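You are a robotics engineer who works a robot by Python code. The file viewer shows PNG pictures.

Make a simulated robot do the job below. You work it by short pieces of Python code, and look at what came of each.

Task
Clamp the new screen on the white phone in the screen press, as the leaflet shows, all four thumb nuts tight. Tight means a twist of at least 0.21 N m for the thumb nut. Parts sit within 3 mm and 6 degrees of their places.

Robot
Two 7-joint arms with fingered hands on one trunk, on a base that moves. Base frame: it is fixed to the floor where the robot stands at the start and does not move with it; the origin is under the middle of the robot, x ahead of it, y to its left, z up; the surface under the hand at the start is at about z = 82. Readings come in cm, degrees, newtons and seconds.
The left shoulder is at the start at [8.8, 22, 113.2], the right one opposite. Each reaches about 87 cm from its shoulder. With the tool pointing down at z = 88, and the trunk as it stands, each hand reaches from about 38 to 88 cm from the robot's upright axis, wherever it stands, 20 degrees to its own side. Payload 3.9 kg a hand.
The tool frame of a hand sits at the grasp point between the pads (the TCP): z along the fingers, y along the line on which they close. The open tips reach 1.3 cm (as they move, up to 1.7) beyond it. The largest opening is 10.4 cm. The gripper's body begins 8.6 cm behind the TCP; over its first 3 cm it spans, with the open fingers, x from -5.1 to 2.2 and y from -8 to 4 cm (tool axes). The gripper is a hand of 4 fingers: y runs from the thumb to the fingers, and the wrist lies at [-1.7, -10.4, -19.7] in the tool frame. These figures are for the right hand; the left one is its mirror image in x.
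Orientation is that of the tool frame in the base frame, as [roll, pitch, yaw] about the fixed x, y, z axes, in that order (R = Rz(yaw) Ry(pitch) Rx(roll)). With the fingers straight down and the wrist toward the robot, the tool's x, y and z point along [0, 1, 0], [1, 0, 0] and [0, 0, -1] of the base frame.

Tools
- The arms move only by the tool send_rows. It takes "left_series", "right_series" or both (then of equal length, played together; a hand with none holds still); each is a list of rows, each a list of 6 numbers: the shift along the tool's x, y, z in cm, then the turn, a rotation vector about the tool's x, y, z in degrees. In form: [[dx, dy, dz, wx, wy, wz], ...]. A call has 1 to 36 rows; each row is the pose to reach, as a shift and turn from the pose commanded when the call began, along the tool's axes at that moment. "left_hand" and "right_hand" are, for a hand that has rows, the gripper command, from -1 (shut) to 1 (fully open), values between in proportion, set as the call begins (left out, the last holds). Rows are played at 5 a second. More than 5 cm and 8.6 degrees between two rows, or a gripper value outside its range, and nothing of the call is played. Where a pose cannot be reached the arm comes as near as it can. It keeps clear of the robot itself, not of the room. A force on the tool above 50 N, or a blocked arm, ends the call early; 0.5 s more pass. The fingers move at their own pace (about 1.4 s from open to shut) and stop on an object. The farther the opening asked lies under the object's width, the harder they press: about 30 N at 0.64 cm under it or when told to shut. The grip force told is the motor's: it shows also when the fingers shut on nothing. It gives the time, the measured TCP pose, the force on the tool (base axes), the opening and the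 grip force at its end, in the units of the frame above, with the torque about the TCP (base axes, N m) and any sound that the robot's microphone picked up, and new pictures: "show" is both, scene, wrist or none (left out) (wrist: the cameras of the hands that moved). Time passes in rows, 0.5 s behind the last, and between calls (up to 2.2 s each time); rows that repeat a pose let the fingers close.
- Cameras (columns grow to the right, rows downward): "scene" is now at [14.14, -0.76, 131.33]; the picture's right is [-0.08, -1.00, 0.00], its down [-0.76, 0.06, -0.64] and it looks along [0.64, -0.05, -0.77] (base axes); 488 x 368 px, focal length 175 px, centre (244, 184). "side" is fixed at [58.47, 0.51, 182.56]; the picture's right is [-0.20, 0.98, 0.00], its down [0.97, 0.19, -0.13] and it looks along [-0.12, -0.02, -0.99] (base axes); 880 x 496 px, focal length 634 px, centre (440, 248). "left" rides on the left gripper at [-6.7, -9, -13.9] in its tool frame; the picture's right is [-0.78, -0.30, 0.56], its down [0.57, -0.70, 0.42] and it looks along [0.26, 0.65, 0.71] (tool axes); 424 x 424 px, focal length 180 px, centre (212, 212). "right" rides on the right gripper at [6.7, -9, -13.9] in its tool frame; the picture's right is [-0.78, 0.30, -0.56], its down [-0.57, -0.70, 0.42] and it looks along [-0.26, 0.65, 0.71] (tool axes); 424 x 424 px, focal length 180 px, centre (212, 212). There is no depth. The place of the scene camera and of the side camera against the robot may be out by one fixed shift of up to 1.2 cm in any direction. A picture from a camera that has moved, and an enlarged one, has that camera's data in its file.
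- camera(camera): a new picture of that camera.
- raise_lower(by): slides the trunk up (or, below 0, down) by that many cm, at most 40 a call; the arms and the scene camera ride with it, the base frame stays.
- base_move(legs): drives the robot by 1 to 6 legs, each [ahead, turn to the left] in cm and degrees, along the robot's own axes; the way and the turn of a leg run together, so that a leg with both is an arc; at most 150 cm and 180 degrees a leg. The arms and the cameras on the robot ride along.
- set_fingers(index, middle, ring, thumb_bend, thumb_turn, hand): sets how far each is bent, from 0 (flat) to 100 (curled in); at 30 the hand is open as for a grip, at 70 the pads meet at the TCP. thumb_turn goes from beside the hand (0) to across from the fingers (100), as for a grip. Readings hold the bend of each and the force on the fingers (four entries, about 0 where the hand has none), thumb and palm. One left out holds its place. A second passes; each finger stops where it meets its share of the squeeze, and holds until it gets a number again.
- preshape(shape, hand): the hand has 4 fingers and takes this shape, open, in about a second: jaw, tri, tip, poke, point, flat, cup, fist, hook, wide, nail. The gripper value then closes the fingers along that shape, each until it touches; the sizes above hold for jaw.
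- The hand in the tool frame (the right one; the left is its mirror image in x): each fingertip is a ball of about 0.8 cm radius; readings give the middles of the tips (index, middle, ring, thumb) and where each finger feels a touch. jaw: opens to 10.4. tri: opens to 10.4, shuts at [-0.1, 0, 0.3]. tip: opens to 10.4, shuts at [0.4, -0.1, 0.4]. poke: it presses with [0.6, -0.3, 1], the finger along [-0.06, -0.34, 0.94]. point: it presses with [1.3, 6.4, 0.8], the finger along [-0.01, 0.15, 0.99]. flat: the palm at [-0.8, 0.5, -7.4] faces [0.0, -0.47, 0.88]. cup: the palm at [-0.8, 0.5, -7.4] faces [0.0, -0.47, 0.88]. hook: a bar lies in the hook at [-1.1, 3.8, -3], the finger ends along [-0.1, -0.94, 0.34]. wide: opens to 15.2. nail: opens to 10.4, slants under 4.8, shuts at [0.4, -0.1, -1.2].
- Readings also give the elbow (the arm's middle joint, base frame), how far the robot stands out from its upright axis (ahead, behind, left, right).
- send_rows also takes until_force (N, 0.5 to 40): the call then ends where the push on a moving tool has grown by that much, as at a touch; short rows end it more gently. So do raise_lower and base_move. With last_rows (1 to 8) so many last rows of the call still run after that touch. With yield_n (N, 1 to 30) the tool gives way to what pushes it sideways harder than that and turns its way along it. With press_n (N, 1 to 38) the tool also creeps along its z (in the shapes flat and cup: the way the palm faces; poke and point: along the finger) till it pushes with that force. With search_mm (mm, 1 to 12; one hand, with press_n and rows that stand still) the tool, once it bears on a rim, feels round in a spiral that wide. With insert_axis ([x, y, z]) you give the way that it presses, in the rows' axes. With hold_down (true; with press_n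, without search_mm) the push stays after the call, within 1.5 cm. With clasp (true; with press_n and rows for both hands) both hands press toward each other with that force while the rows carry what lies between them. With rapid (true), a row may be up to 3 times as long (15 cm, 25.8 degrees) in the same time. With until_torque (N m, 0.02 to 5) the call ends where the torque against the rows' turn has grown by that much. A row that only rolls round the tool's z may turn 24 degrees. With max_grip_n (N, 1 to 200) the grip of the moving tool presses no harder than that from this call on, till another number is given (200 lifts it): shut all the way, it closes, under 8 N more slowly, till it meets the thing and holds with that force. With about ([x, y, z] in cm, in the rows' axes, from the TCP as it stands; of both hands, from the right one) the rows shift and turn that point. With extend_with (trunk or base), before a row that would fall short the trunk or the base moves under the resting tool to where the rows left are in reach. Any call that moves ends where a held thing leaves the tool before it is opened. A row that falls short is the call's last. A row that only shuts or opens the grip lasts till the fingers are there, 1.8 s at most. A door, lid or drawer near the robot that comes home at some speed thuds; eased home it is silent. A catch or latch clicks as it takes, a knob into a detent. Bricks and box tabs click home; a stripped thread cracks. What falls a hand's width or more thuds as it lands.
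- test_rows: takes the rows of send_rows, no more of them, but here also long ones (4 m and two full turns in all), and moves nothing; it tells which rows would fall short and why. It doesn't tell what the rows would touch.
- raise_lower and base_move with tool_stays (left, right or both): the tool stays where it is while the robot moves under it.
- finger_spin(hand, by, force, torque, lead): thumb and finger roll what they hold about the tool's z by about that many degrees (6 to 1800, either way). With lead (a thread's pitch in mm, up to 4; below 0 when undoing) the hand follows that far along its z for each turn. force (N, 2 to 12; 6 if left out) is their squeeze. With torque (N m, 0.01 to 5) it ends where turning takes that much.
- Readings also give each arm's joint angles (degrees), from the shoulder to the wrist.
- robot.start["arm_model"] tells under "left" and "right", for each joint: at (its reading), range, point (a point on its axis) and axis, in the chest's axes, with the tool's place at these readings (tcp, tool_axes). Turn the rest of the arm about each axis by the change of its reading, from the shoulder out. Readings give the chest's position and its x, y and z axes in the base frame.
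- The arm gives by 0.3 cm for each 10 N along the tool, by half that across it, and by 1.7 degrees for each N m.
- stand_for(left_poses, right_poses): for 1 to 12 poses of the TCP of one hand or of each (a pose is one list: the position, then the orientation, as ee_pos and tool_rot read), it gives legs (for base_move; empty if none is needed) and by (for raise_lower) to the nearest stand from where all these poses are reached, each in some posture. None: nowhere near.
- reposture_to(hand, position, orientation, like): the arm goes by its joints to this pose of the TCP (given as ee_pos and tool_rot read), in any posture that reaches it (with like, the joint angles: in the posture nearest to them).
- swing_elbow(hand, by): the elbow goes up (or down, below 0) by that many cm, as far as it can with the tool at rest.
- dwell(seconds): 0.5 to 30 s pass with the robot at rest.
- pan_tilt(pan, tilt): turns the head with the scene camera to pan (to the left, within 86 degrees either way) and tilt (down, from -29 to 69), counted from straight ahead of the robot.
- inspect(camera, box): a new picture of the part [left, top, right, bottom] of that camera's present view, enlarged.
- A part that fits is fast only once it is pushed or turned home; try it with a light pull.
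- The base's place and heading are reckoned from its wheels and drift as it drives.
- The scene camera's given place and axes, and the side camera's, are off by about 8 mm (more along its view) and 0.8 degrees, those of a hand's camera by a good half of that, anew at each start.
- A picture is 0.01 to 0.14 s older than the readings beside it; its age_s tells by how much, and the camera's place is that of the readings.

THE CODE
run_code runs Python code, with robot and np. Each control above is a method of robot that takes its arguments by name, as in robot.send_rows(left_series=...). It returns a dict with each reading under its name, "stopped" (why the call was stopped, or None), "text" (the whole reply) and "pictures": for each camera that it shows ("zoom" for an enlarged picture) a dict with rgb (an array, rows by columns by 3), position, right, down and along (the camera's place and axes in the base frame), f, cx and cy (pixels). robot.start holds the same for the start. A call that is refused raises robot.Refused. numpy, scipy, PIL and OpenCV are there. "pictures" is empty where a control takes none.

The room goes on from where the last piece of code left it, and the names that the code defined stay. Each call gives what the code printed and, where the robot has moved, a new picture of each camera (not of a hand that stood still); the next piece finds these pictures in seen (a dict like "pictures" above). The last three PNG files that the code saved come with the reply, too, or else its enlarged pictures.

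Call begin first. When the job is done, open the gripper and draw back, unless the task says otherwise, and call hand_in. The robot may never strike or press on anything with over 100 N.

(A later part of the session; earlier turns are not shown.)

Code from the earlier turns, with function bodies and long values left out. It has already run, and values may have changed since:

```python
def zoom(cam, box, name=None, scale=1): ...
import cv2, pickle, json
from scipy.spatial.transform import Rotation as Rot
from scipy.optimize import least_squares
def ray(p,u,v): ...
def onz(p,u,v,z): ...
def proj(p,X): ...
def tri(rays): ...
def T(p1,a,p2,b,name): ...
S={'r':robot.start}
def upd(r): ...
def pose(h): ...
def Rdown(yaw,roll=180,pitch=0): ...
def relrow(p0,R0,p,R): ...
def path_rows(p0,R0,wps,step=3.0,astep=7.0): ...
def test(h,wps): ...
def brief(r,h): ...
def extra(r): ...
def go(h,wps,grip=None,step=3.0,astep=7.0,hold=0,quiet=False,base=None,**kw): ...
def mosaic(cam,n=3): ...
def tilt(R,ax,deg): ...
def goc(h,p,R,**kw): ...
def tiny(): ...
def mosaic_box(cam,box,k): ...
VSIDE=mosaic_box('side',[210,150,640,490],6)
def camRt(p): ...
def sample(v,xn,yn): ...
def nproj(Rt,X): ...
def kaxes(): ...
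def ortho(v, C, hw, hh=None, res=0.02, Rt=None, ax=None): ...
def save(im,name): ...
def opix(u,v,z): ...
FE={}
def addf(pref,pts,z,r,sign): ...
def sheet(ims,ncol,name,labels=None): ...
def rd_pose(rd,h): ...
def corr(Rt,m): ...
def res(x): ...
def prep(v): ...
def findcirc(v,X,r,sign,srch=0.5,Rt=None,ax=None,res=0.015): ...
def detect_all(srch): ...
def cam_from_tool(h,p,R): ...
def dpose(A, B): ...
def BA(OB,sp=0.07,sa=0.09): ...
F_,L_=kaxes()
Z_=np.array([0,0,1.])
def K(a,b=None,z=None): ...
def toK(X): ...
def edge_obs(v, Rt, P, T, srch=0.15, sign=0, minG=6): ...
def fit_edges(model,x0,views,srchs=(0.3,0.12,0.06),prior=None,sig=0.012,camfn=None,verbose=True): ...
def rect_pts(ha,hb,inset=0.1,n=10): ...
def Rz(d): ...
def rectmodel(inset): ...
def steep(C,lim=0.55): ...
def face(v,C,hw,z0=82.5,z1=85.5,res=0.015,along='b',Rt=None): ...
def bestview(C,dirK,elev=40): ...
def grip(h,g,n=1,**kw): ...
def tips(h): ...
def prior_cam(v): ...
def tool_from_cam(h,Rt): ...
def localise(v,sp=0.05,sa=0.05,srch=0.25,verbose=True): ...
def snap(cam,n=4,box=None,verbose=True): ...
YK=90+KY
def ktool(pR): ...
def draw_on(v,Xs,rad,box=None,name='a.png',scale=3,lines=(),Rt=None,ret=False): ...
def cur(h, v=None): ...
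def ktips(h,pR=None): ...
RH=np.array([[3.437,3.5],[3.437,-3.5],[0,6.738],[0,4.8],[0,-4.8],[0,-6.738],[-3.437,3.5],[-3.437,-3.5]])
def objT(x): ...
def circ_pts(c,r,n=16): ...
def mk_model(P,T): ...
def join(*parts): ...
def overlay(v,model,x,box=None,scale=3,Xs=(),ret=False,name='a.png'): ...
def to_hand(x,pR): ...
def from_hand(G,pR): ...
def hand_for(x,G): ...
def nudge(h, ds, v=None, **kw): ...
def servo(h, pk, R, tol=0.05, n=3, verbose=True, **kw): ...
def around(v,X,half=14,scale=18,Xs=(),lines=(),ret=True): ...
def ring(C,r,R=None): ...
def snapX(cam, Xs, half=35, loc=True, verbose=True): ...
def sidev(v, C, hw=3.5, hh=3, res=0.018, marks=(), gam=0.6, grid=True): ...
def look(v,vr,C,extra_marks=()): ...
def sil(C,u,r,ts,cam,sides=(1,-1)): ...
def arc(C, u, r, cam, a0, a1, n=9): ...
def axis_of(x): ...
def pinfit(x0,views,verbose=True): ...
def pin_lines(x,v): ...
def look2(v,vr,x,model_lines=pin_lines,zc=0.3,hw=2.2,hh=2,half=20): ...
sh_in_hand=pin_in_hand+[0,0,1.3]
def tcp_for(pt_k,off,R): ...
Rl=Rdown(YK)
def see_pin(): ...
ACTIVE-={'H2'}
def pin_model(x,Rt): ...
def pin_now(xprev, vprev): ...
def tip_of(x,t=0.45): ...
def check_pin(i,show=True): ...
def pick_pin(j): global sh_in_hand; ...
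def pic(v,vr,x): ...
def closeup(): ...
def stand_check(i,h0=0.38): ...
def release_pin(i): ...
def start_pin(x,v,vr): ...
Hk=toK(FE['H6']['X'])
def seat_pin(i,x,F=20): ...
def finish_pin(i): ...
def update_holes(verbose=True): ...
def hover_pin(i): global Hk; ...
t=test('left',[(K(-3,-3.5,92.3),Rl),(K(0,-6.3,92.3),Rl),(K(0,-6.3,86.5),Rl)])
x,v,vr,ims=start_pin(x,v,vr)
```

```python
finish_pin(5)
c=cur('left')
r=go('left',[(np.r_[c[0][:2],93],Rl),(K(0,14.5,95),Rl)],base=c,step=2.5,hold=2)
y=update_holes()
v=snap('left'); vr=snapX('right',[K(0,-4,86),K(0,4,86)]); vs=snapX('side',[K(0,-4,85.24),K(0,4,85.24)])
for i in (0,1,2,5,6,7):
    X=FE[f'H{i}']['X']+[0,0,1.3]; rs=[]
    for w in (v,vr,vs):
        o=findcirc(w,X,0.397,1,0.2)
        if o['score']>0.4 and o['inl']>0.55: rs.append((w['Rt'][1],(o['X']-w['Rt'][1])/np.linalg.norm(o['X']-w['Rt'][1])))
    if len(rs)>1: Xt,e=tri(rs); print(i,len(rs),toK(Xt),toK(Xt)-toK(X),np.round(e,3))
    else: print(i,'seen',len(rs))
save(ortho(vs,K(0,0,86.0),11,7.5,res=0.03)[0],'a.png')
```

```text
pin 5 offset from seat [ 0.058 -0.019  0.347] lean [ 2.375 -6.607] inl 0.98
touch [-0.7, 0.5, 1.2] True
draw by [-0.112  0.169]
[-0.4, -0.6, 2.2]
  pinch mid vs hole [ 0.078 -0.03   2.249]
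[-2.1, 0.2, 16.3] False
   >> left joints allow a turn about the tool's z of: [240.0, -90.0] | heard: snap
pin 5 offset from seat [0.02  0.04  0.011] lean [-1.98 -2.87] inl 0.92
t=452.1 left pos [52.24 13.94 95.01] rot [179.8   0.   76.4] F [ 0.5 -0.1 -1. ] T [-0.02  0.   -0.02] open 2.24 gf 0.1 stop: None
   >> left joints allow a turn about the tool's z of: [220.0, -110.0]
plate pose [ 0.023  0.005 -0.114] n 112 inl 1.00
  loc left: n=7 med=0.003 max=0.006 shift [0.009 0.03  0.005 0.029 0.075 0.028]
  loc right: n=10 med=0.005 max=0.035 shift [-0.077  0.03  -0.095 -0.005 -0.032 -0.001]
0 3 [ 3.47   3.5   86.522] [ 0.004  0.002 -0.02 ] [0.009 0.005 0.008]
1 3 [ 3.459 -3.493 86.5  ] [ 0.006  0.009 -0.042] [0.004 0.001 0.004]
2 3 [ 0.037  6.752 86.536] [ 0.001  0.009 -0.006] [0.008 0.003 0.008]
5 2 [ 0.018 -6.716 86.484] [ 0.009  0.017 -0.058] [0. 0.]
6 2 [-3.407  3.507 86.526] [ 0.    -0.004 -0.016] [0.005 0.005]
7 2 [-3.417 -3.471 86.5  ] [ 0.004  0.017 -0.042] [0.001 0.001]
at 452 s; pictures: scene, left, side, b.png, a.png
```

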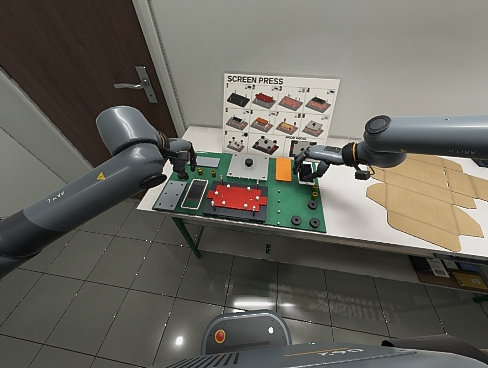

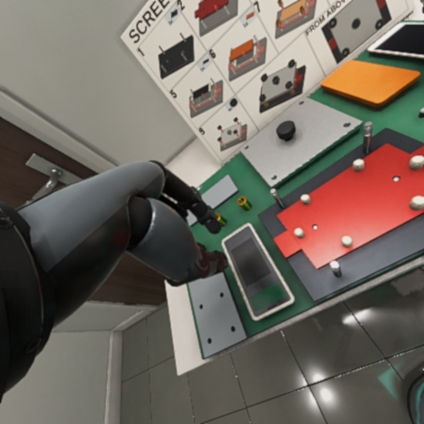

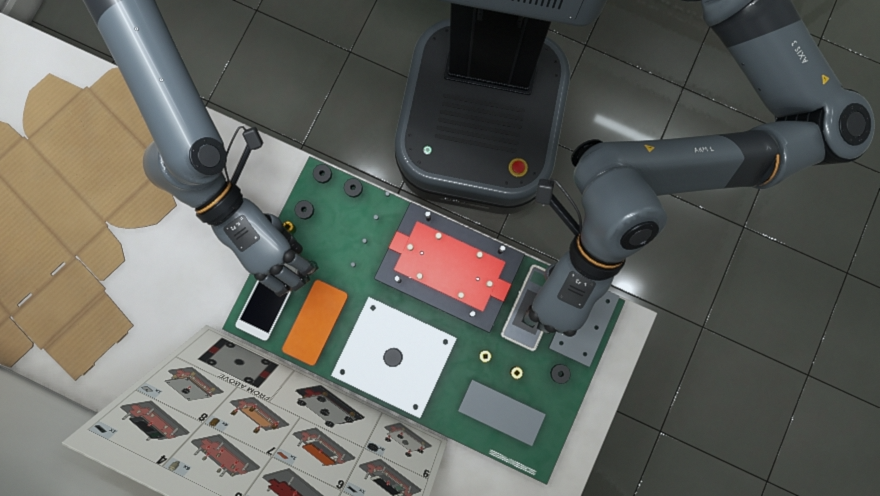

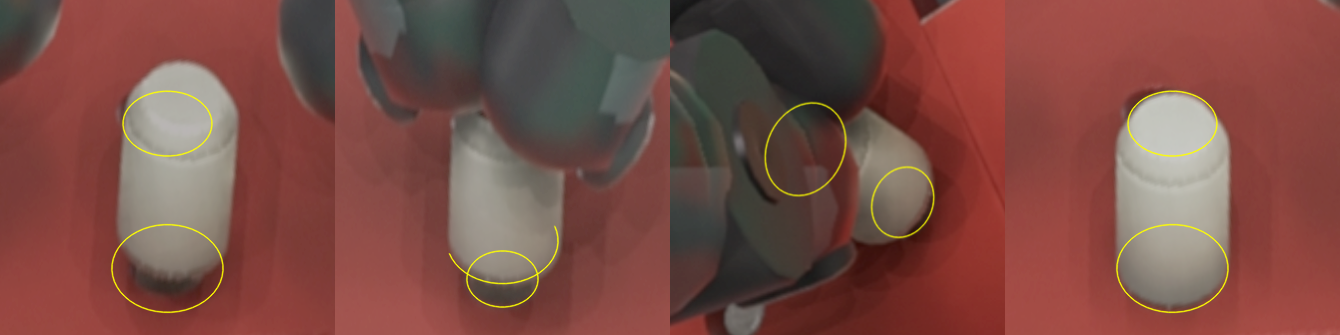

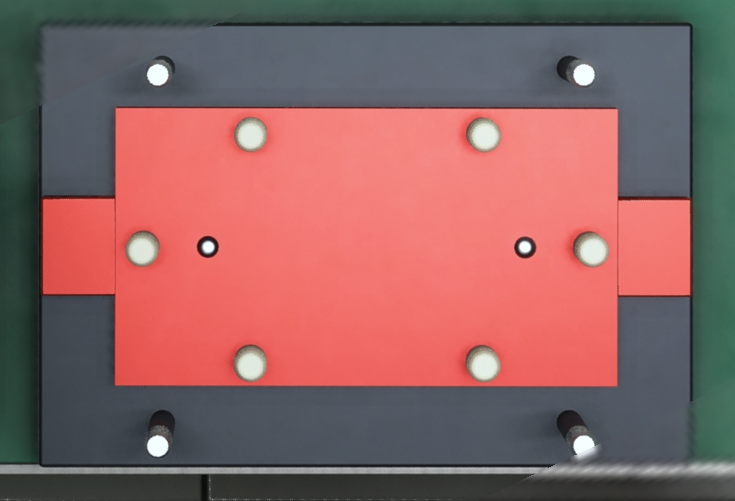

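```python
for i in (0,1,2,5,6,7): FE[f'P{i}']=dict(X=FE[f'H{i}']['X']+[0,0,1.285],r=0.397,sign=1)
r=go('left',[(K(-1,4,99),Rl)],hold=1,quiet=True)
upd(robot.preshape(shape='tri',hand='left'))
ims=[]
for g in (0.27,0.05):
    r=grip('left',g,5); c=cur('left'); TP=[c[0]+c[1]@t for t in tips('left')[[0,1,3]]]
    vr=snapX('right',[c[0]+4*F_+[0,0,1],c[0]-4*F_+[0,0,1]],loc=False)
    print(r['left_opening'],tips('left')[[0,1,3]].tolist(),toK(vr['Rt'][1]))
    im,ok=ortho(vr,c[0]+[0,0,2],7,4,res=0.021,ax=(Z_,-F_))
    im=np.ascontiguousarray(np.clip(255*(im/255)**0.6,0,255).astype(np.uint8)); n,m=im.shape[1]//2,im.shape[0]//2
    for a in range(-6,7): cv2.line(im,(int(n+a/0.021),0),(int(n+a/0.021),im.shape[0]),(255,255,0) if a else (255,0,0),1)
    for z in range(-1,6): cv2.line(im,(0,int(m+(2-z)/0.021)),(im.shape[1],int(m+(2-z)/0.021)),(255,255,0) if z else (255,0,0),1)
    ims.append(im)
sheet(ims,2,'a.png')
```

```text
6.56 [[-1.13, 4.04, 0.42], [1.16, 4.11, 0.37], [0.0, -4.08, 0.32]] [ -1.685 -28.227 102.333]
5.51 [[-0.97, 3.56, 0.38], [1.05, 3.45, 0.37], [0.02, -3.62, 0.3]] [ -1.685 -28.227 102.333]
at 458 s; pictures: scene, left, side, a.png
```

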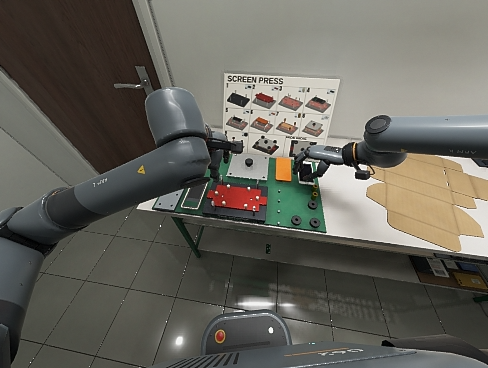

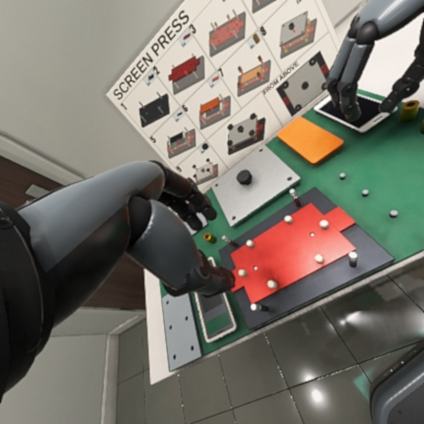

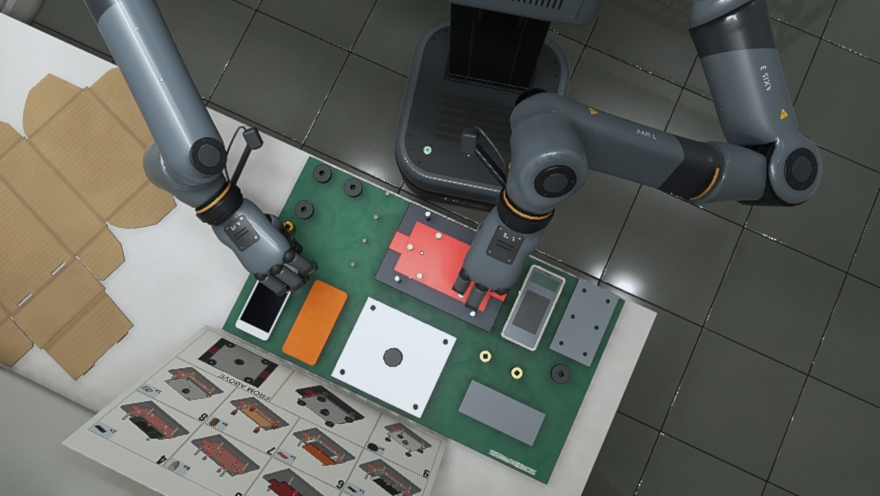

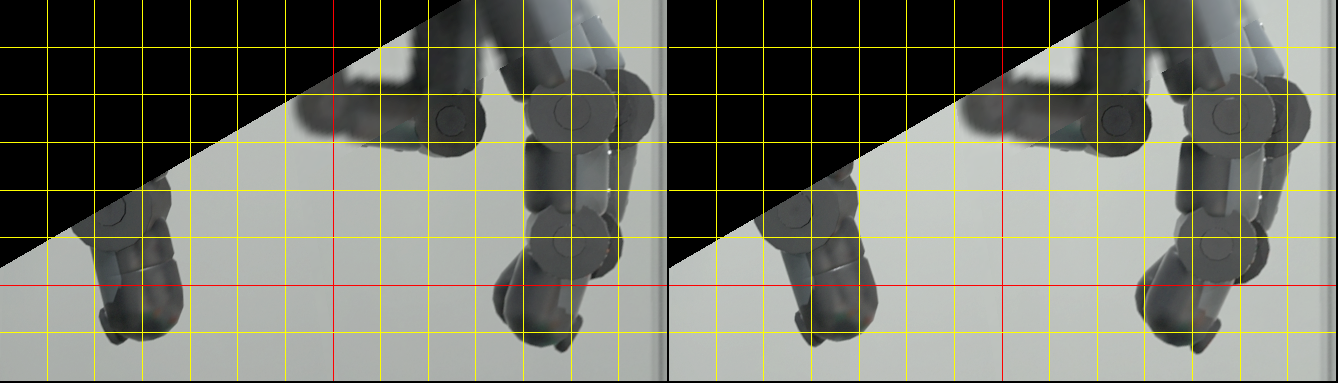

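```python
vs=snapX('side',[K(17,14,83.6),K(17,20,83.6)]); v=snap('left')
xr,info=fit_edges(rectmodel(0.2),[17.09,16.83,83.64,0,2.6,6.1],[vs],srchs=(0.6,0.3,0.1,0.05),prior=[1,1,0.001,1,1,1])
r=upd(robot.preshape(shape='wide',hand='left')); print(r['left_opening'],tips('left').tolist())
ims=[]
for g in (0.85,0.62):
    r=grip('left',g,5); c=cur('left')
    vr=snapX('right',[c[0]+6*F_+[0,0,1],c[0]-6*F_+[0,0,1]],loc=False)
    print(g,r['left_opening'],tips('left').tolist())
    im,ok=ortho(vr,c[0]+[0,0,2],10,3.5,res=0.03,ax=(Z_,-F_))
    im=np.ascontiguousarray(np.clip(255*(im/255)**0.6,0,255).astype(np.uint8)); n,m=im.shape[1]//2,im.shape[0]//2
    for a in range(-9,10): cv2.line(im,(int(n+a/0.03),0),(int(n+a/0.03),im.shape[0]),(255,255,0) if a else (255,0,0),1)
    for z in range(-1,6): cv2.line(im,(0,int(m+(2-z)/0.03)),(im.shape[1],int(m+(2-z)/0.03)),(255,255,0) if z else (255,0,0),1)
    ims.append(im)
sheet(ims,2,'a.png')
print(test('left',[(K(0.3,14.5,92),Rl),(K(0.3,14.5,83.5),Rl),(K(0.3,14.5,92),Rl),(K(17.1,16.8,92),Rdown(YK-90)),(K(17.1,16.8,83.5),Rdown(YK-90))]))
```

```text
loc left: n=11 med=0.004 max=0.006 shift [ 0.03   0.028  0.05   0.006 -0.016 -0.005]
fit [16.991 16.687 83.64   0.042  2.59   6.189] n 40 inl 1.00 med 0.001
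14.3 [[-1.47, 8.12, -1.34], [1.02, 7.99, -1.02], [3.62, 7.38, -1.15], [0.02, -8.13, -1.03]]
0.85 14.16 [[-1.42, 7.61, -1.05], [1.09, 7.81, -0.82], [3.68, 7.78, -1.24], [-0.05, -7.84, -1.1]]
0.62 12.17 [[-1.32, 6.79, -0.3], [1.12, 6.99, -0.16], [3.56, 6.89, -0.6], [-0.1, -6.89, -0.41]]
left hand would fall short: row 5 (row 5: the arm is stretched; short by 4.4 cm and 0.0 degrees; the last pose is in reach with the trunk moved by -10.0 cm; with extend_with the robot looks for a place from which the rows are in reach)
left fingertips at the last pose, as now bent (base frame): [[66.5, 6.1, 84.0], [68.7, 5.3, 83.8], [71.2, 4.8, 84.2], [70.8, 19.1, 84.0]]
at 462 s; pictures: scene, left, side, a.png
```

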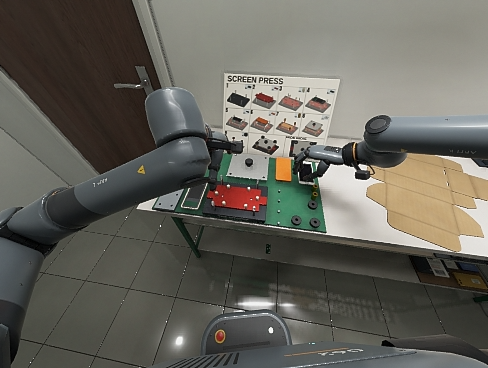

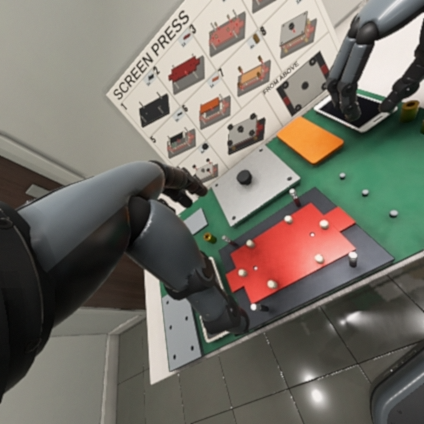

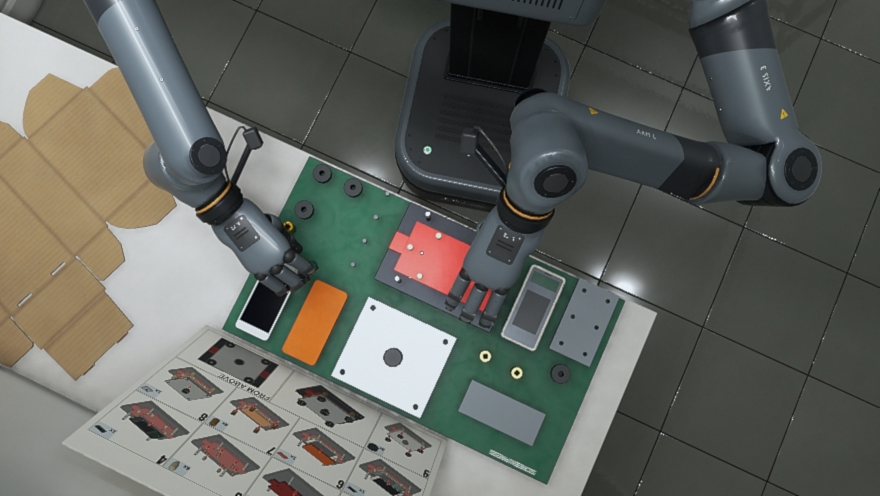

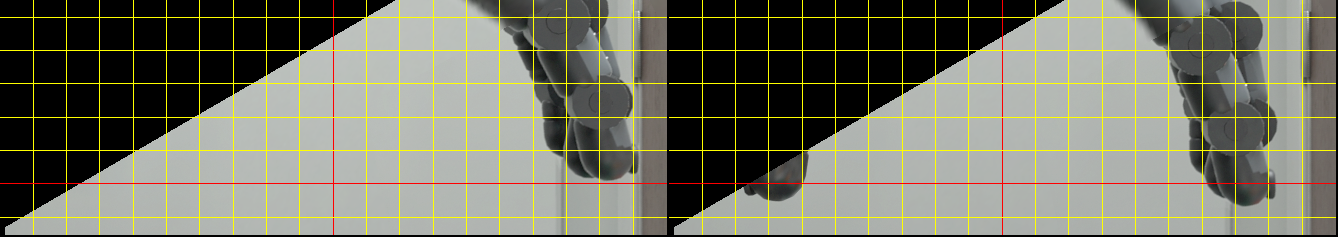

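```python
AM=robot.start['arm_model']
def FK(h,q,chest_z=112.2):
    m=AM[h]; R=np.eye(3); t=np.zeros(3); pts=[]
    for j in range(7):
        ax=np.array(m['axis'][j]); p=np.array(m['point'][j]); pts.append(R@p+t)
        Rj=Rot.from_rotvec(ax/np.linalg.norm(ax)*(q[j]-m['at'][j]),degrees=True).as_matrix()
        t=R@(p-Rj@p)+t; R=R@Rj
    off=np.array([0,0,chest_z])
    return R@np.array(m['tcp'])+t+off,R@np.array(m['tool_axes']).T,np.array(pts)+off
for h in ('left','right'):
    print(h,S['r'][h+'_joint angles'],FK(h,S['r'][h+'_joint angles'],S['r']['chest position'][2])[0],S['r'][h+'_ee_pos'],S['r'][h+'_elbow'])
def IK(h,p,R,q0,cz,w=0.002):
    lo,hi=np.array(AM[h]['range']).T
    def rs(q):
        a,B,_=FK(h,q,cz); return np.r_[a-p,Rot.from_matrix(B@R.T).as_rotvec(degrees=True)*0.3,w*(q-q0)]
    s=least_squares(rs,np.clip(q0,lo+1,hi-1),bounds=(lo,hi),max_nfev=60)
    return s.x,np.linalg.norm(s.fun[:6]),np.minimum(s.x-lo,hi-s.x).min()
rng=np.random.default_rng(0)
def sols(h,p,R,cz,n=25):
    lo,hi=np.array(AM[h]['range']).T; out=[]
    for i in range(n):
        q,e,m=IK(h,p,R,rng.uniform(lo,hi),cz,w=0.0005)
        if e<0.1: out.append((round(m),np.round(q).astype(int).tolist(),np.round(FK(h,q,cz)[2][3]).astype(int).tolist()))
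    return sorted(out)[::-1]
for cz in (112,102):
  for nm,p,R in [('screen166',K(16.55,-23.7,84.2),Rdown(YK+90)),('place76',K(0,0,86.5),Rl)]:
    print(cz,nm)
    for s_ in sols('right',p,R,cz,20)[:7]: print('   ',s_)
```

```text
left [51.8, 47.8, -43.6, 135.2, 45.4, -98.2, 64.8] [49.041  4.334 98.685] [49.03, 4.33, 98.73] [30.37, 38.4, 102.78]
right [-66.7, 127.7, 54.1, 110.6, 162.2, -19.8, -52.5] [ 52.697 -21.55   90.14 ] [52.77, -21.45, 90.21] [17.09, -45.77, 124.19]
112 screen166
    (55, [71, 73, -92, 72, -35, 56, 93], [27, -45, 114])
    (55, [62, 72, -78, 71, -45, 60, 97], [26, -45, 111])
    (34, [35, 54, -22, 89, 92, -81, -52], [24, -43, 100])
    (32, [36, 51, -21, 66, -88, 83, 106], [25, -42, 100])
    (23, [34, 41, -5, 66, -103, 92, 106], [25, -39, 96])
    (23, [31, 41, -9, 89, 78, -92, -53], [24, -39, 95])
    (21, [31, 39, -6, 88, 76, -94, -54], [25, -38, 95])
112 place76
    (35, [104, 42, -99, 109, -115, 74, -71], [36, -29, 123])
    (18, [78, 45, -88, 126, 43, -92, 116], [35, -34, 111])
    (18, [68, 41, -64, 111, -138, 97, -90], [35, -33, 107])
    (17, [90, 46, -98, 127, 48, -85, 122], [36, -33, 117])
    (17, [82, 45, -92, 127, 45, -89, 118], [36, -33, 113])
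    (16, [105, 44, -110, 128, 54, -74, 129], [35, -30, 123])
    (11, [12, -12, -22, 121, 150, 104, -156], [15, -15, 85])
102 screen166
    (47, [70, 77, -76, 73, -45, 68, 104], [25, -46, 105])
    (42, [60, 73, -58, 72, -56, 73, 108], [25, -46, 102])
    (42, [60, 73, -59, 72, -55, 73, 108], [25, -46, 102])
    (24, [101, 77, -123, 78, -19, 58, 91], [26, -44, 113])
    (24, [41, 56, -16, 92, 95, -91, -45], [26, -43, 93])
    (21, [98, 79, -101, 89, 143, -58, -64], [25, -44, 113])
    (2, [121, 8, 145, 92, 87, 90, 39], [35, -15, 116])
102 place76
    (35, [123, 47, -105, 109, -97, 69, -78], [31, -29, 122])
    (34, [116, 49, -98, 110, -102, 75, -80], [33, -30, 119])
    (34, [110, 49, -92, 110, -105, 80, -81], [33, -31, 117])
    (20, [143, 38, -127, 109, -82, 51, -79], [26, -22, 128])
    (14, [147, 37, -129, 130, 83, -48, 127], [25, -22, 129])
    (0, [62, 35, -58, 126, 39, -115, 97], [35, -32, 94])
    (0, [62, 35, -58, 126, 39, -115, 97], [35, -32, 94])
at 462 s; pictures: none, as the robot has not moved
```

```python
c=cur('right')
r=go('right',[(c[0]+[0,-3,12],c[1])],hold=1)
r=upd(robot.reposture_to(hand='right',position=list(K(10,-25,100)),orientation=[180,0,YK+60],like=[40,55,-30,100,85,-85,-10])); brief(r,'right'); print(r['right_joint angles'])
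def shift(m,d): return m[0]+np.array(d),m[1]
PH=join(rect_pts(6.2,2.905,0.8,12),shift(rect_pts(3.0,2.0,0.15,8),[0.8,0,-0.15]),shift(rect_pts(0.9,2.2,0.15,6),[-4.4,0,-0.15]))
PH2=(PH[0]@Rz(-90).T,PH[1]@Rz(-90).T)
tg=np.array([0.3-0.02,14.49-1.12,83.75])
r=go('left',[(K(tg[0],tg[1],96),Rl),(K(tg[0],tg[1],87.5),Rl)],base=cur('left'),grip=0.78,hold=3); print(tips('left'))
v=snap('left'); print(ktool(v['tool']))
xp,info=fit_edges(mk_model(*PH),[0.3,14.49,84.44,0,0,0],[v,VSIDE],srchs=(0.15,0.08,0.05))
p,R=v['tool']; overlay(v,mk_model(*PH),xp,box=[130,130,380,380],scale=2.5,Xs=[p+R@t for t in tips('left')])
```

```text
t=463.4 right pos [ 52.65 -24.16 102.19] rot [163.5 -10.  135.5] F [ 0.3  0.2 -0.3] T [-0.01 -0.03 -0.02] open 2.07 gf 0.1 stop: None
   >> right joints allow a turn about the tool's z of: [0.0, -20.0]
t=466.1 right pos [ 52.77 -26.6  100.13] rot [179.9   0.1 136.4] F [ 0.2 -1.2 -0.1] T [-0.01  0.03  0.01] open 2.07 gf 0.1 stop: None
[25.3, 80.3, -7.8, 120.9, 95.2, -70.9, -5.0]
t=468.2 left pos [52.5  12.91 87.6 ] rot [-179.6    0.    76.4] F [-1.1 -0.3  0.4] T [0.02 0.04 0.04] open 13.58 gf 0.1 stop: None
   >> left joints allow a turn about the tool's z of: [230.0, -50.0]
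[[-1.45  7.33 -0.75]
 [ 1.08  7.49 -0.58]
 [ 3.66  7.55 -1.04]
 [-0.06 -7.56 -0.72]]
  loc left: n=7 med=0.002 max=0.006 shift [-0.043  0.031  0.009  0.037  0.078 -0.047]
(array([ 0.401, 13.382, 87.723]), array([-0.192,  0.351, -0.019]))
fit [ 0.3   14.49  84.449  0.038  0.041  0.006] n 174 inl 0.98 med 0.003
at 468 s; pictures: scene, right, left, side, a.png
```

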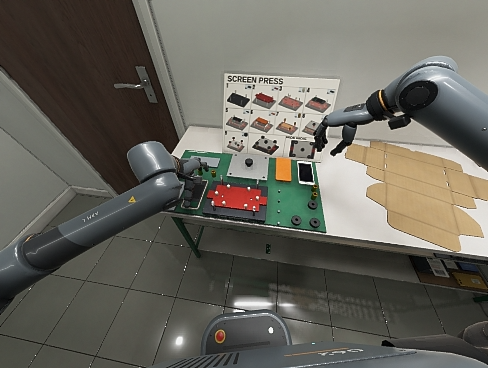

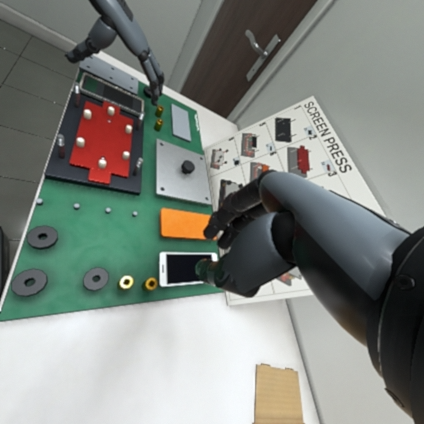

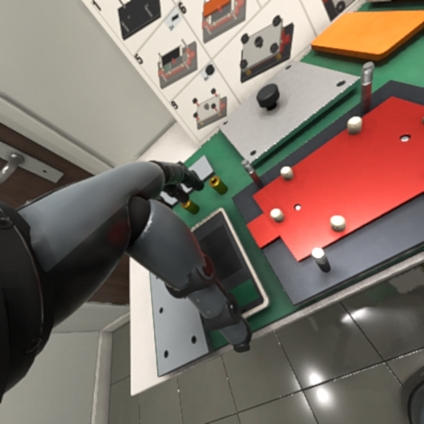

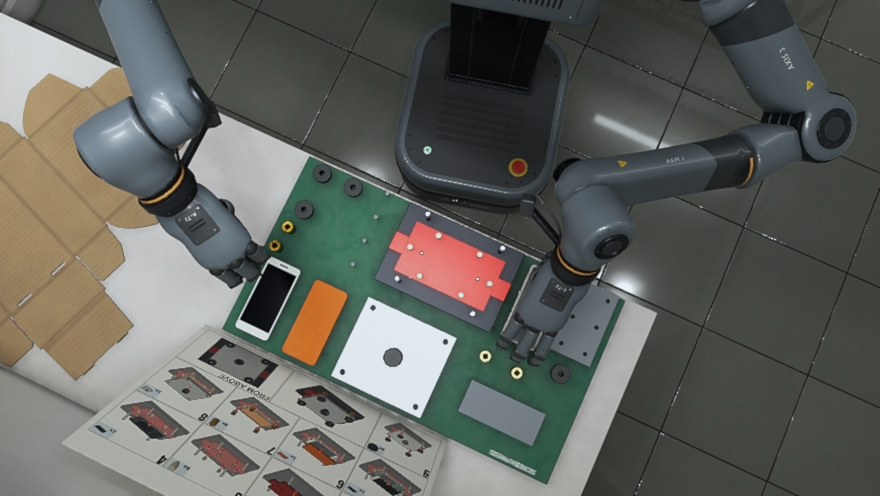

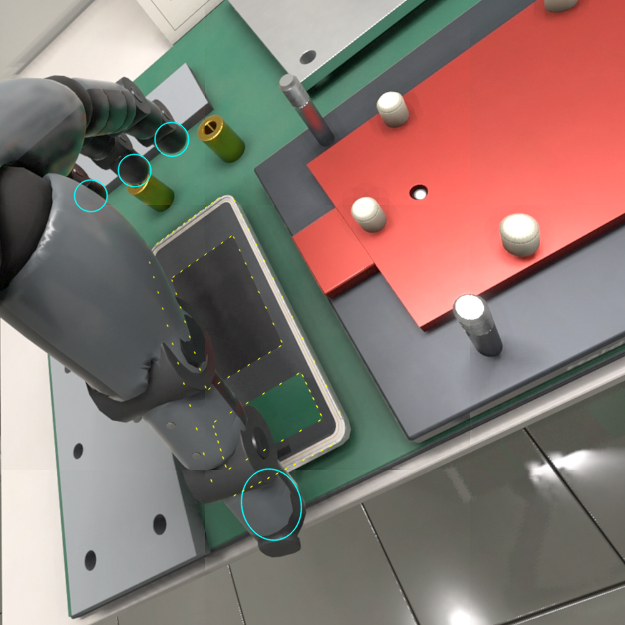

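```python
d=tg-toK(v['tool'][0])
r=nudge('left',[[d[0],d[1],-1],d+[0,0,0.3]],step=0.4,hold=2,until_force=3)
v=snapX('left',[K(6,13,84.4)]); d=tg-toK(v['tool'][0]); print(d)
r=nudge('left',[d*[0.7,0.7,0.9]],step=0.15,hold=1,until_force=3,quiet=True); print(r['stopped'])
r=grip('left',-1,5,max_grip_n=12); brief(r,'left'); extra(r); print(r['left_finger forces'],r.get('left_mean force'))
v=snap('left'); print(ktool(v['tool'])); print(ktips('left',v['tool']))
xp,info=fit_edges(mk_model(*PH),xp,[v],srchs=(0.3,0.15,0.08,0.05),prior=[0.3,0.3,0.1,2,2,3])
p,R=v['tool']; overlay(v,mk_model(*PH),xp,box=[130,130,380,380],scale=2.5,Xs=[p+R@t for t in tips('left')])
```

```text
t=470.8 left pos [51.88 12.97 84.03] rot [-179.6    0.1   76.4] F [-0.1 -0.2 -0.4] T [ 0.02  0.03 -0.01] open 13.58 gf 0.1 stop: None
   >> left joints allow a turn about the tool's z of: [230.0, -100.0]
  loc left: n=8 med=0.003 max=0.020 shift [ 0.054  0.016  0.059  0.013  0.007 -0.033]
[ 0.329  0.173 -0.225]
None
t=473.4 left pos [52.25 12.88 83.91] rot [-179.5    0.1   76.4] F [ 0.9 -0.3  2.1] T [0.01 0.15 0.03] open 12.52 gf 11.6 stop: None
   >> left joints allow a turn about the tool's z of: [230.0, -100.0]
[6.3, 2.8, 0.0, 0.1, 8.5, 0.0] [0.34, -0.12, 0.88]
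  loc left: n=8 med=0.003 max=0.023 shift [-0.086 -0.012  0.021  0.043  0.056 -0.065]
(array([ 0.23 , 13.216, 83.913]), array([-0.202,  0.522, -0.001]))
[[ 6.761 11.937 83.968]
 [ 6.819 14.346 83.829]
 [ 7.014 16.888 84.338]
 [-6.876 13.208 84.448]]
fit [ 0.334 14.617 84.218  1.227  0.656  0.702] n 54 inl 0.83 med 0.007
at 473 s; pictures: scene, left, side, a.png
```

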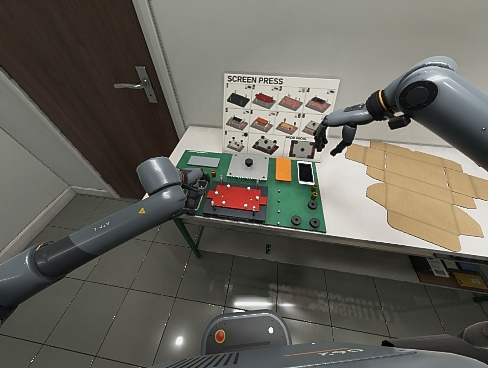

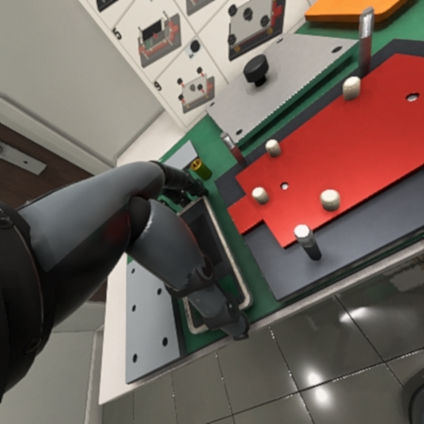

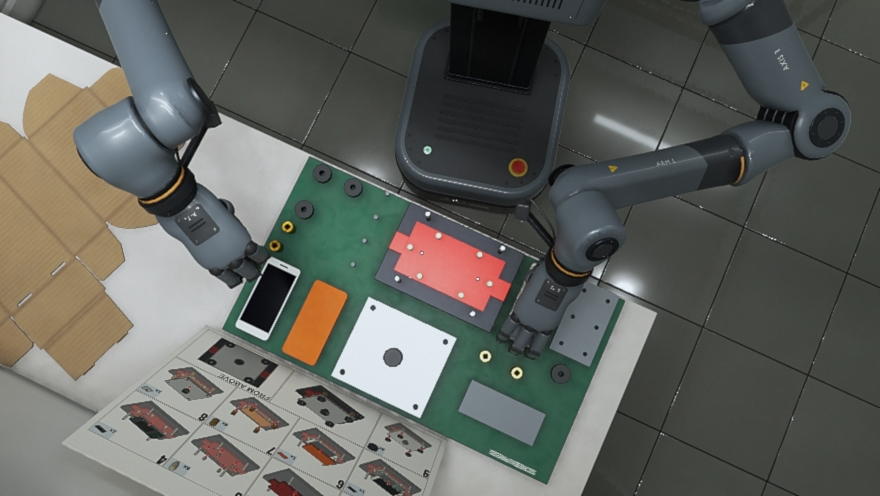

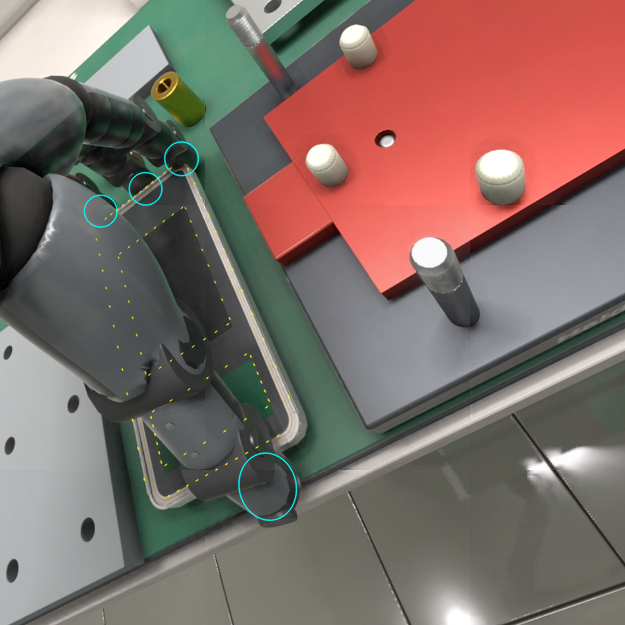

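```python
r=grip('left',0.8,4)
r=nudge('left',[[0,0,3]],step=0.8,hold=1,quiet=True)
v=snap('left'); vs=snapX('side',[K(0,14,84.4),K(5,14,84.4)])
best=None
for da in (0,-0.3):
    xx,info=fit_edges(lambda y,Rt:mk_model(*PH)(np.array([y[0],y[1],84.445,0,0,y[2]]),Rt),[0.3+da,14.49,0],[v,vs],srchs=(0.2,0.1,0.05),prior=[0.5,0.5,3])
    if best is None or info['inl']*info['n']>best[1]: best=(xx,info['inl']*info['n'])
xp=np.array([best[0][0],best[0][1],84.445,0,0,best[0][2]])
p,R=v['tool']; overlay(v,mk_model(*PH),xp,box=[130,130,380,380],scale=2.5,Xs=[p+R@t for t in tips('left')]); print(tips('left'))
```

```text
loc left: n=7 med=0.003 max=0.006 shift [ 0.044 -0.022 -0.052 -0.014 -0.013 -0.   ]
fit [ 0.18  14.513  0.787] n 94 inl 0.86 med 0.006
fit [ 0.18  14.513  0.79 ] n 93 inl 0.86 med 0.005
[[-1.44  7.41 -0.85]
 [ 1.09  7.62 -0.72]
 [ 3.61  7.61 -1.03]
 [-0.03 -7.65 -0.69]]
at 476 s; pictures: scene, left, side, a.png
```

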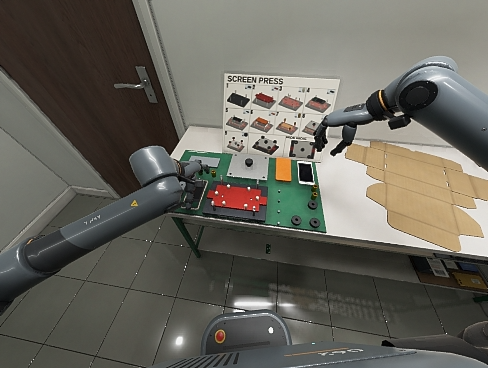

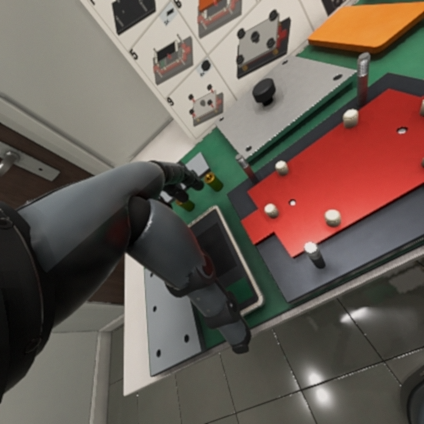

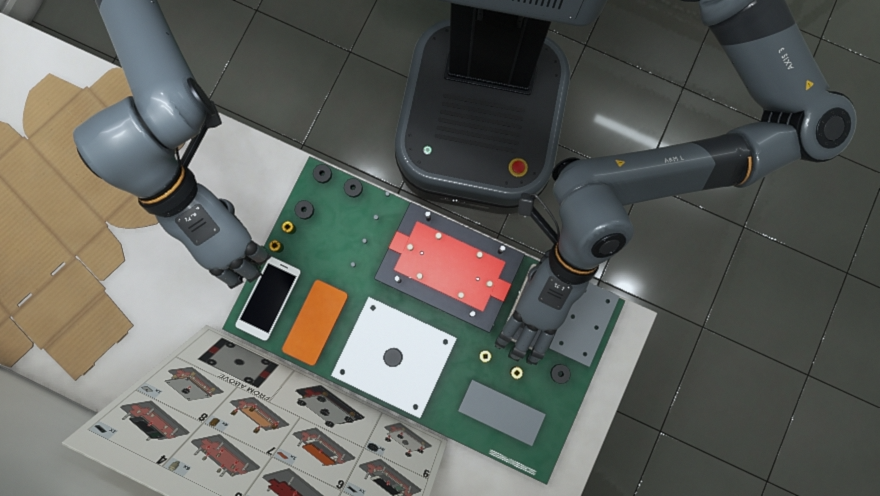

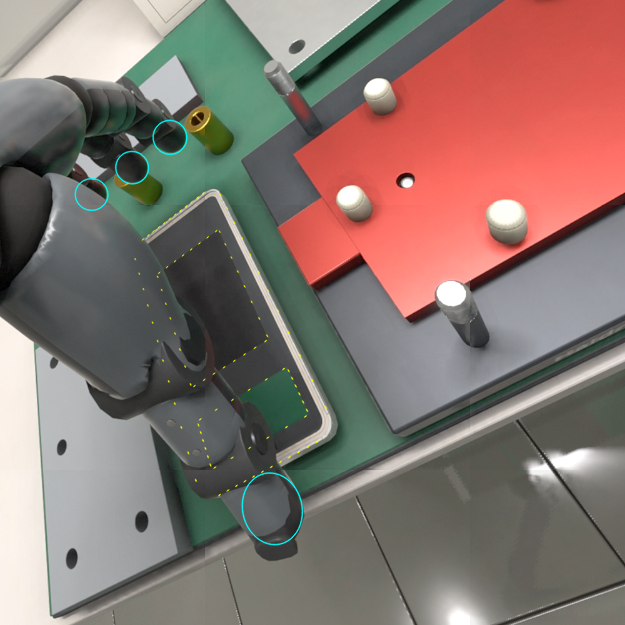

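```python
Rw_=tilt(Rdown(YK+0.8),L_,-1.5)
tg=np.array([xp[0]+0.08,xp[1]+0.05,83.68])
r=go('left',[(K(tg[0],tg[1],86.6),Rw_)],base=v['tool'],grip=0.77,hold=2,quiet=True)
c=cur('left'); d=tg-toK(c[0])
r=nudge('left',[[d[0],d[1],-0.5],d+[0,0,0.3]],step=0.4,hold=2,until_force=3,quiet=True); print(r['stopped'])
for k in range(2):
    v=snapX('left',[K(6,13,84.4)]); d=tg-toK(v['tool'][0]); print(d,ktool(v['tool'])[1])
    if np.abs(d).max()<0.1: break
    r=nudge('left',[d*[0.7,0.7,0.9]],step=0.15,hold=1,until_force=3,quiet=True); print(r['stopped'])
r=grip('left',-1,5,max_grip_n=14); brief(r,'left'); print(r['left_finger forces'],r.get('left_mean force'))
v=snap('left'); print(ktool(v['tool'])); print(ktips('left',v['tool']))
xx,info=fit_edges(lambda y,Rt:mk_model(*PH)(np.array([y[0],y[1],84.445,0,0,y[2]]),Rt),xp[[0,1,5]],[v],srchs=(0.2,0.1,0.05),prior=[0.5,0.5,3])
xp=np.array([xx[0],xx[1],84.445,0,0,xx[2]])
p,R=v['tool']; overlay(v,mk_model(*PH),xp,box=[130,130,380,380],scale=2.5,Xs=[p+R@t for t in tips('left')])
```

```text
None
  loc left: n=5 med=0.003 max=0.017 shift [-0.011 -0.064  0.07  -0.023 -0.071 -0.035]
[ 0.02  -0.19  -0.237] [ 0.068 -1.606  0.973]
None
  loc left: n=5 med=0.003 max=0.016 shift [ 0.005 -0.072  0.037  0.02   0.029  0.04 ]
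[-0.108 -0.12  -0.106] [ 0.096 -1.577  0.997]
None
t=482.7 left pos [52.59 14.09 83.74] rot [178.5  -0.3  77.4] F [ 1.  -1.   3.7] T [-0.03  0.12 -0.01] open 12.54 gf 13.5 stop: None
[7.9, 3.8, 0.0, 0.1, 10.4, 0.0] [0.46, -0.27, 1.28]
  loc left: n=6 med=0.004 max=0.022 shift [-0.069 -0.089  0.049 -0.021  0.061 -0.06 ]
(array([ 0.369, 14.45 , 83.781]), array([ 0.122, -1.449,  1.027]))
[[ 6.886 13.266 84.103]
 [ 6.868 15.717 83.858]
 [ 6.455 18.03  83.903]
 [-6.961 14.378 84.106]]
fit [ 0.057 14.504  0.905] n 59 inl 0.97 med 0.004
at 483 s; pictures: scene, left, side, a.png
```

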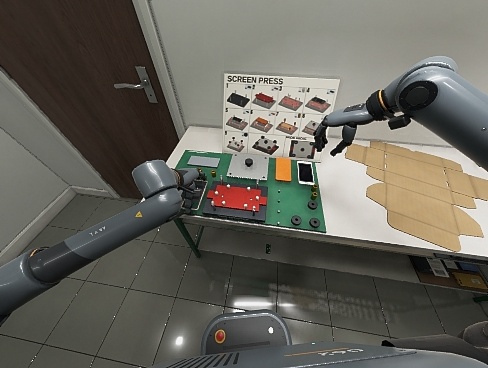

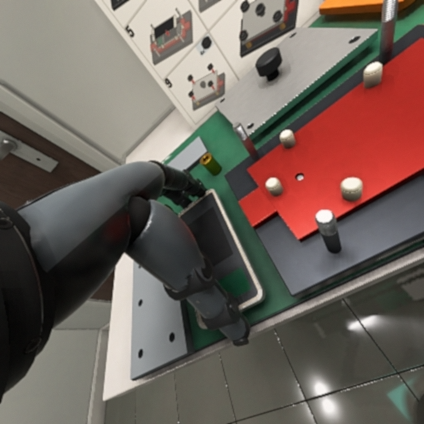

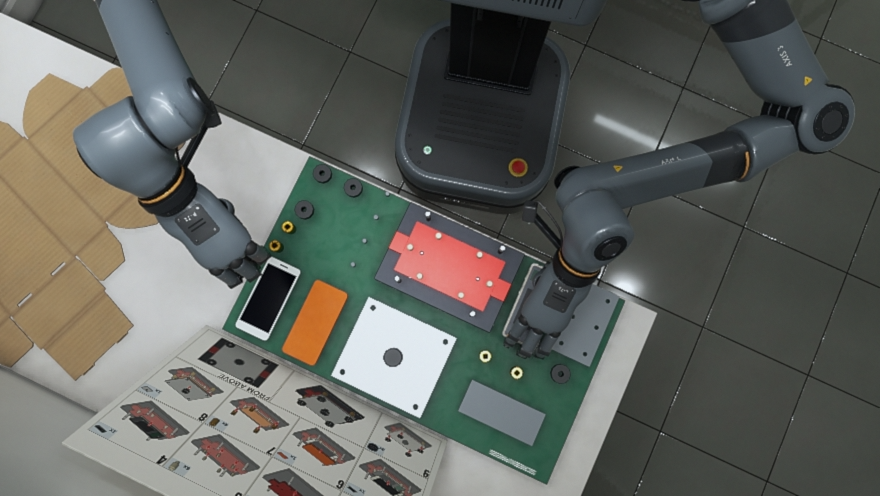

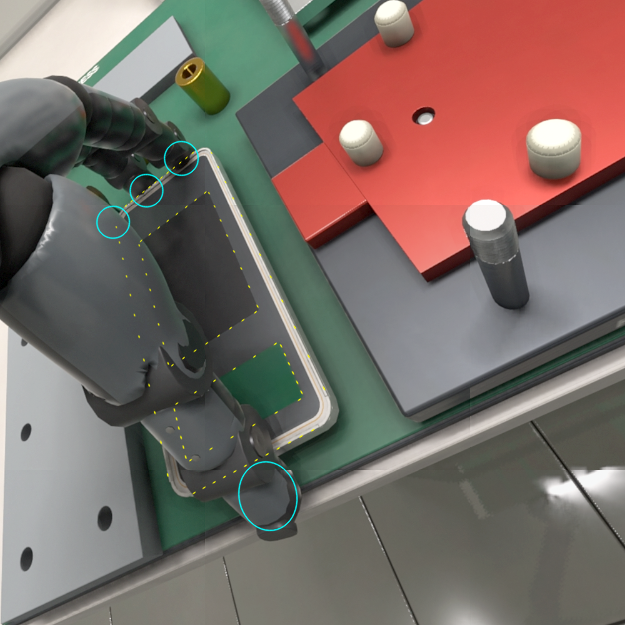

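```python
G=to_hand(xp,v['tool']); print(G[1])
r=nudge('left',[[0,0,0.7]],step=0.15,hold=5); print(r['left_finger forces'],r.get('left_mean force'))
v=snap('left'); vr=snapX('right',[K(0,14.5,85),K(-5,14.5,85),K(5,14.5,85)])
x0=from_hand(G,v['tool']); print(x0)
xp,info=fit_edges(mk_model(*PH),x0,[v],srchs=(0.3,0.15,0.08,0.05),prior=[0.2,0.2,0.3,3,3,2]); print(info)
a=overlay(v,mk_model(*PH),xp,box=[150,150,330,360],scale=2.5,ret=True)
b=sidev(vr,K(0,11.6,85),hw=8,hh=3,res=0.022)
out=np.zeros((a.shape[0],a.shape[1]+b.shape[1],3),np.uint8); out[:,:a.shape[1]]=a; out[:b.shape[0],a.shape[1]:]=b; save(out,'a.png')
```

```text
[ 0.061 -0.294 -0.671]
t=484.9 left pos [52.66 14.06 84.42] rot [178.6  -0.3  77.4] F [-1.3  0.9  4.3] T [0.05 0.27 0.  ] open 12.45 gf 14.1 stop: None
   >> left joints allow a turn about the tool's z of: [230.0, -60.0]
[5.7, 3.5, 0.0, 0.0, 9.8, 0.0] [0.94, -0.2, 2.42]
  loc left: n=6 med=0.003 max=0.025 shift [-0.036  0.017  0.047  0.017  0.093 -0.012]
  loc right: n=12 med=0.008 max=0.028 shift [-0.075  0.002 -0.008 -0.017  0.017  0.024]
[ 0.009 14.522 85.09  -0.014  0.144  0.872]
fit [-0.069 14.597 84.692  1.074  0.479  1.354] n 50 inl 0.94 med 0.005
{'n': 50, 'inl': 0.94, 'med': 0.00548277330872491, 'sd': array([0.011, 0.009, 0.021, 0.188, 0.126, 0.065])}
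at 485 s; pictures: scene, left, side, a.png
```

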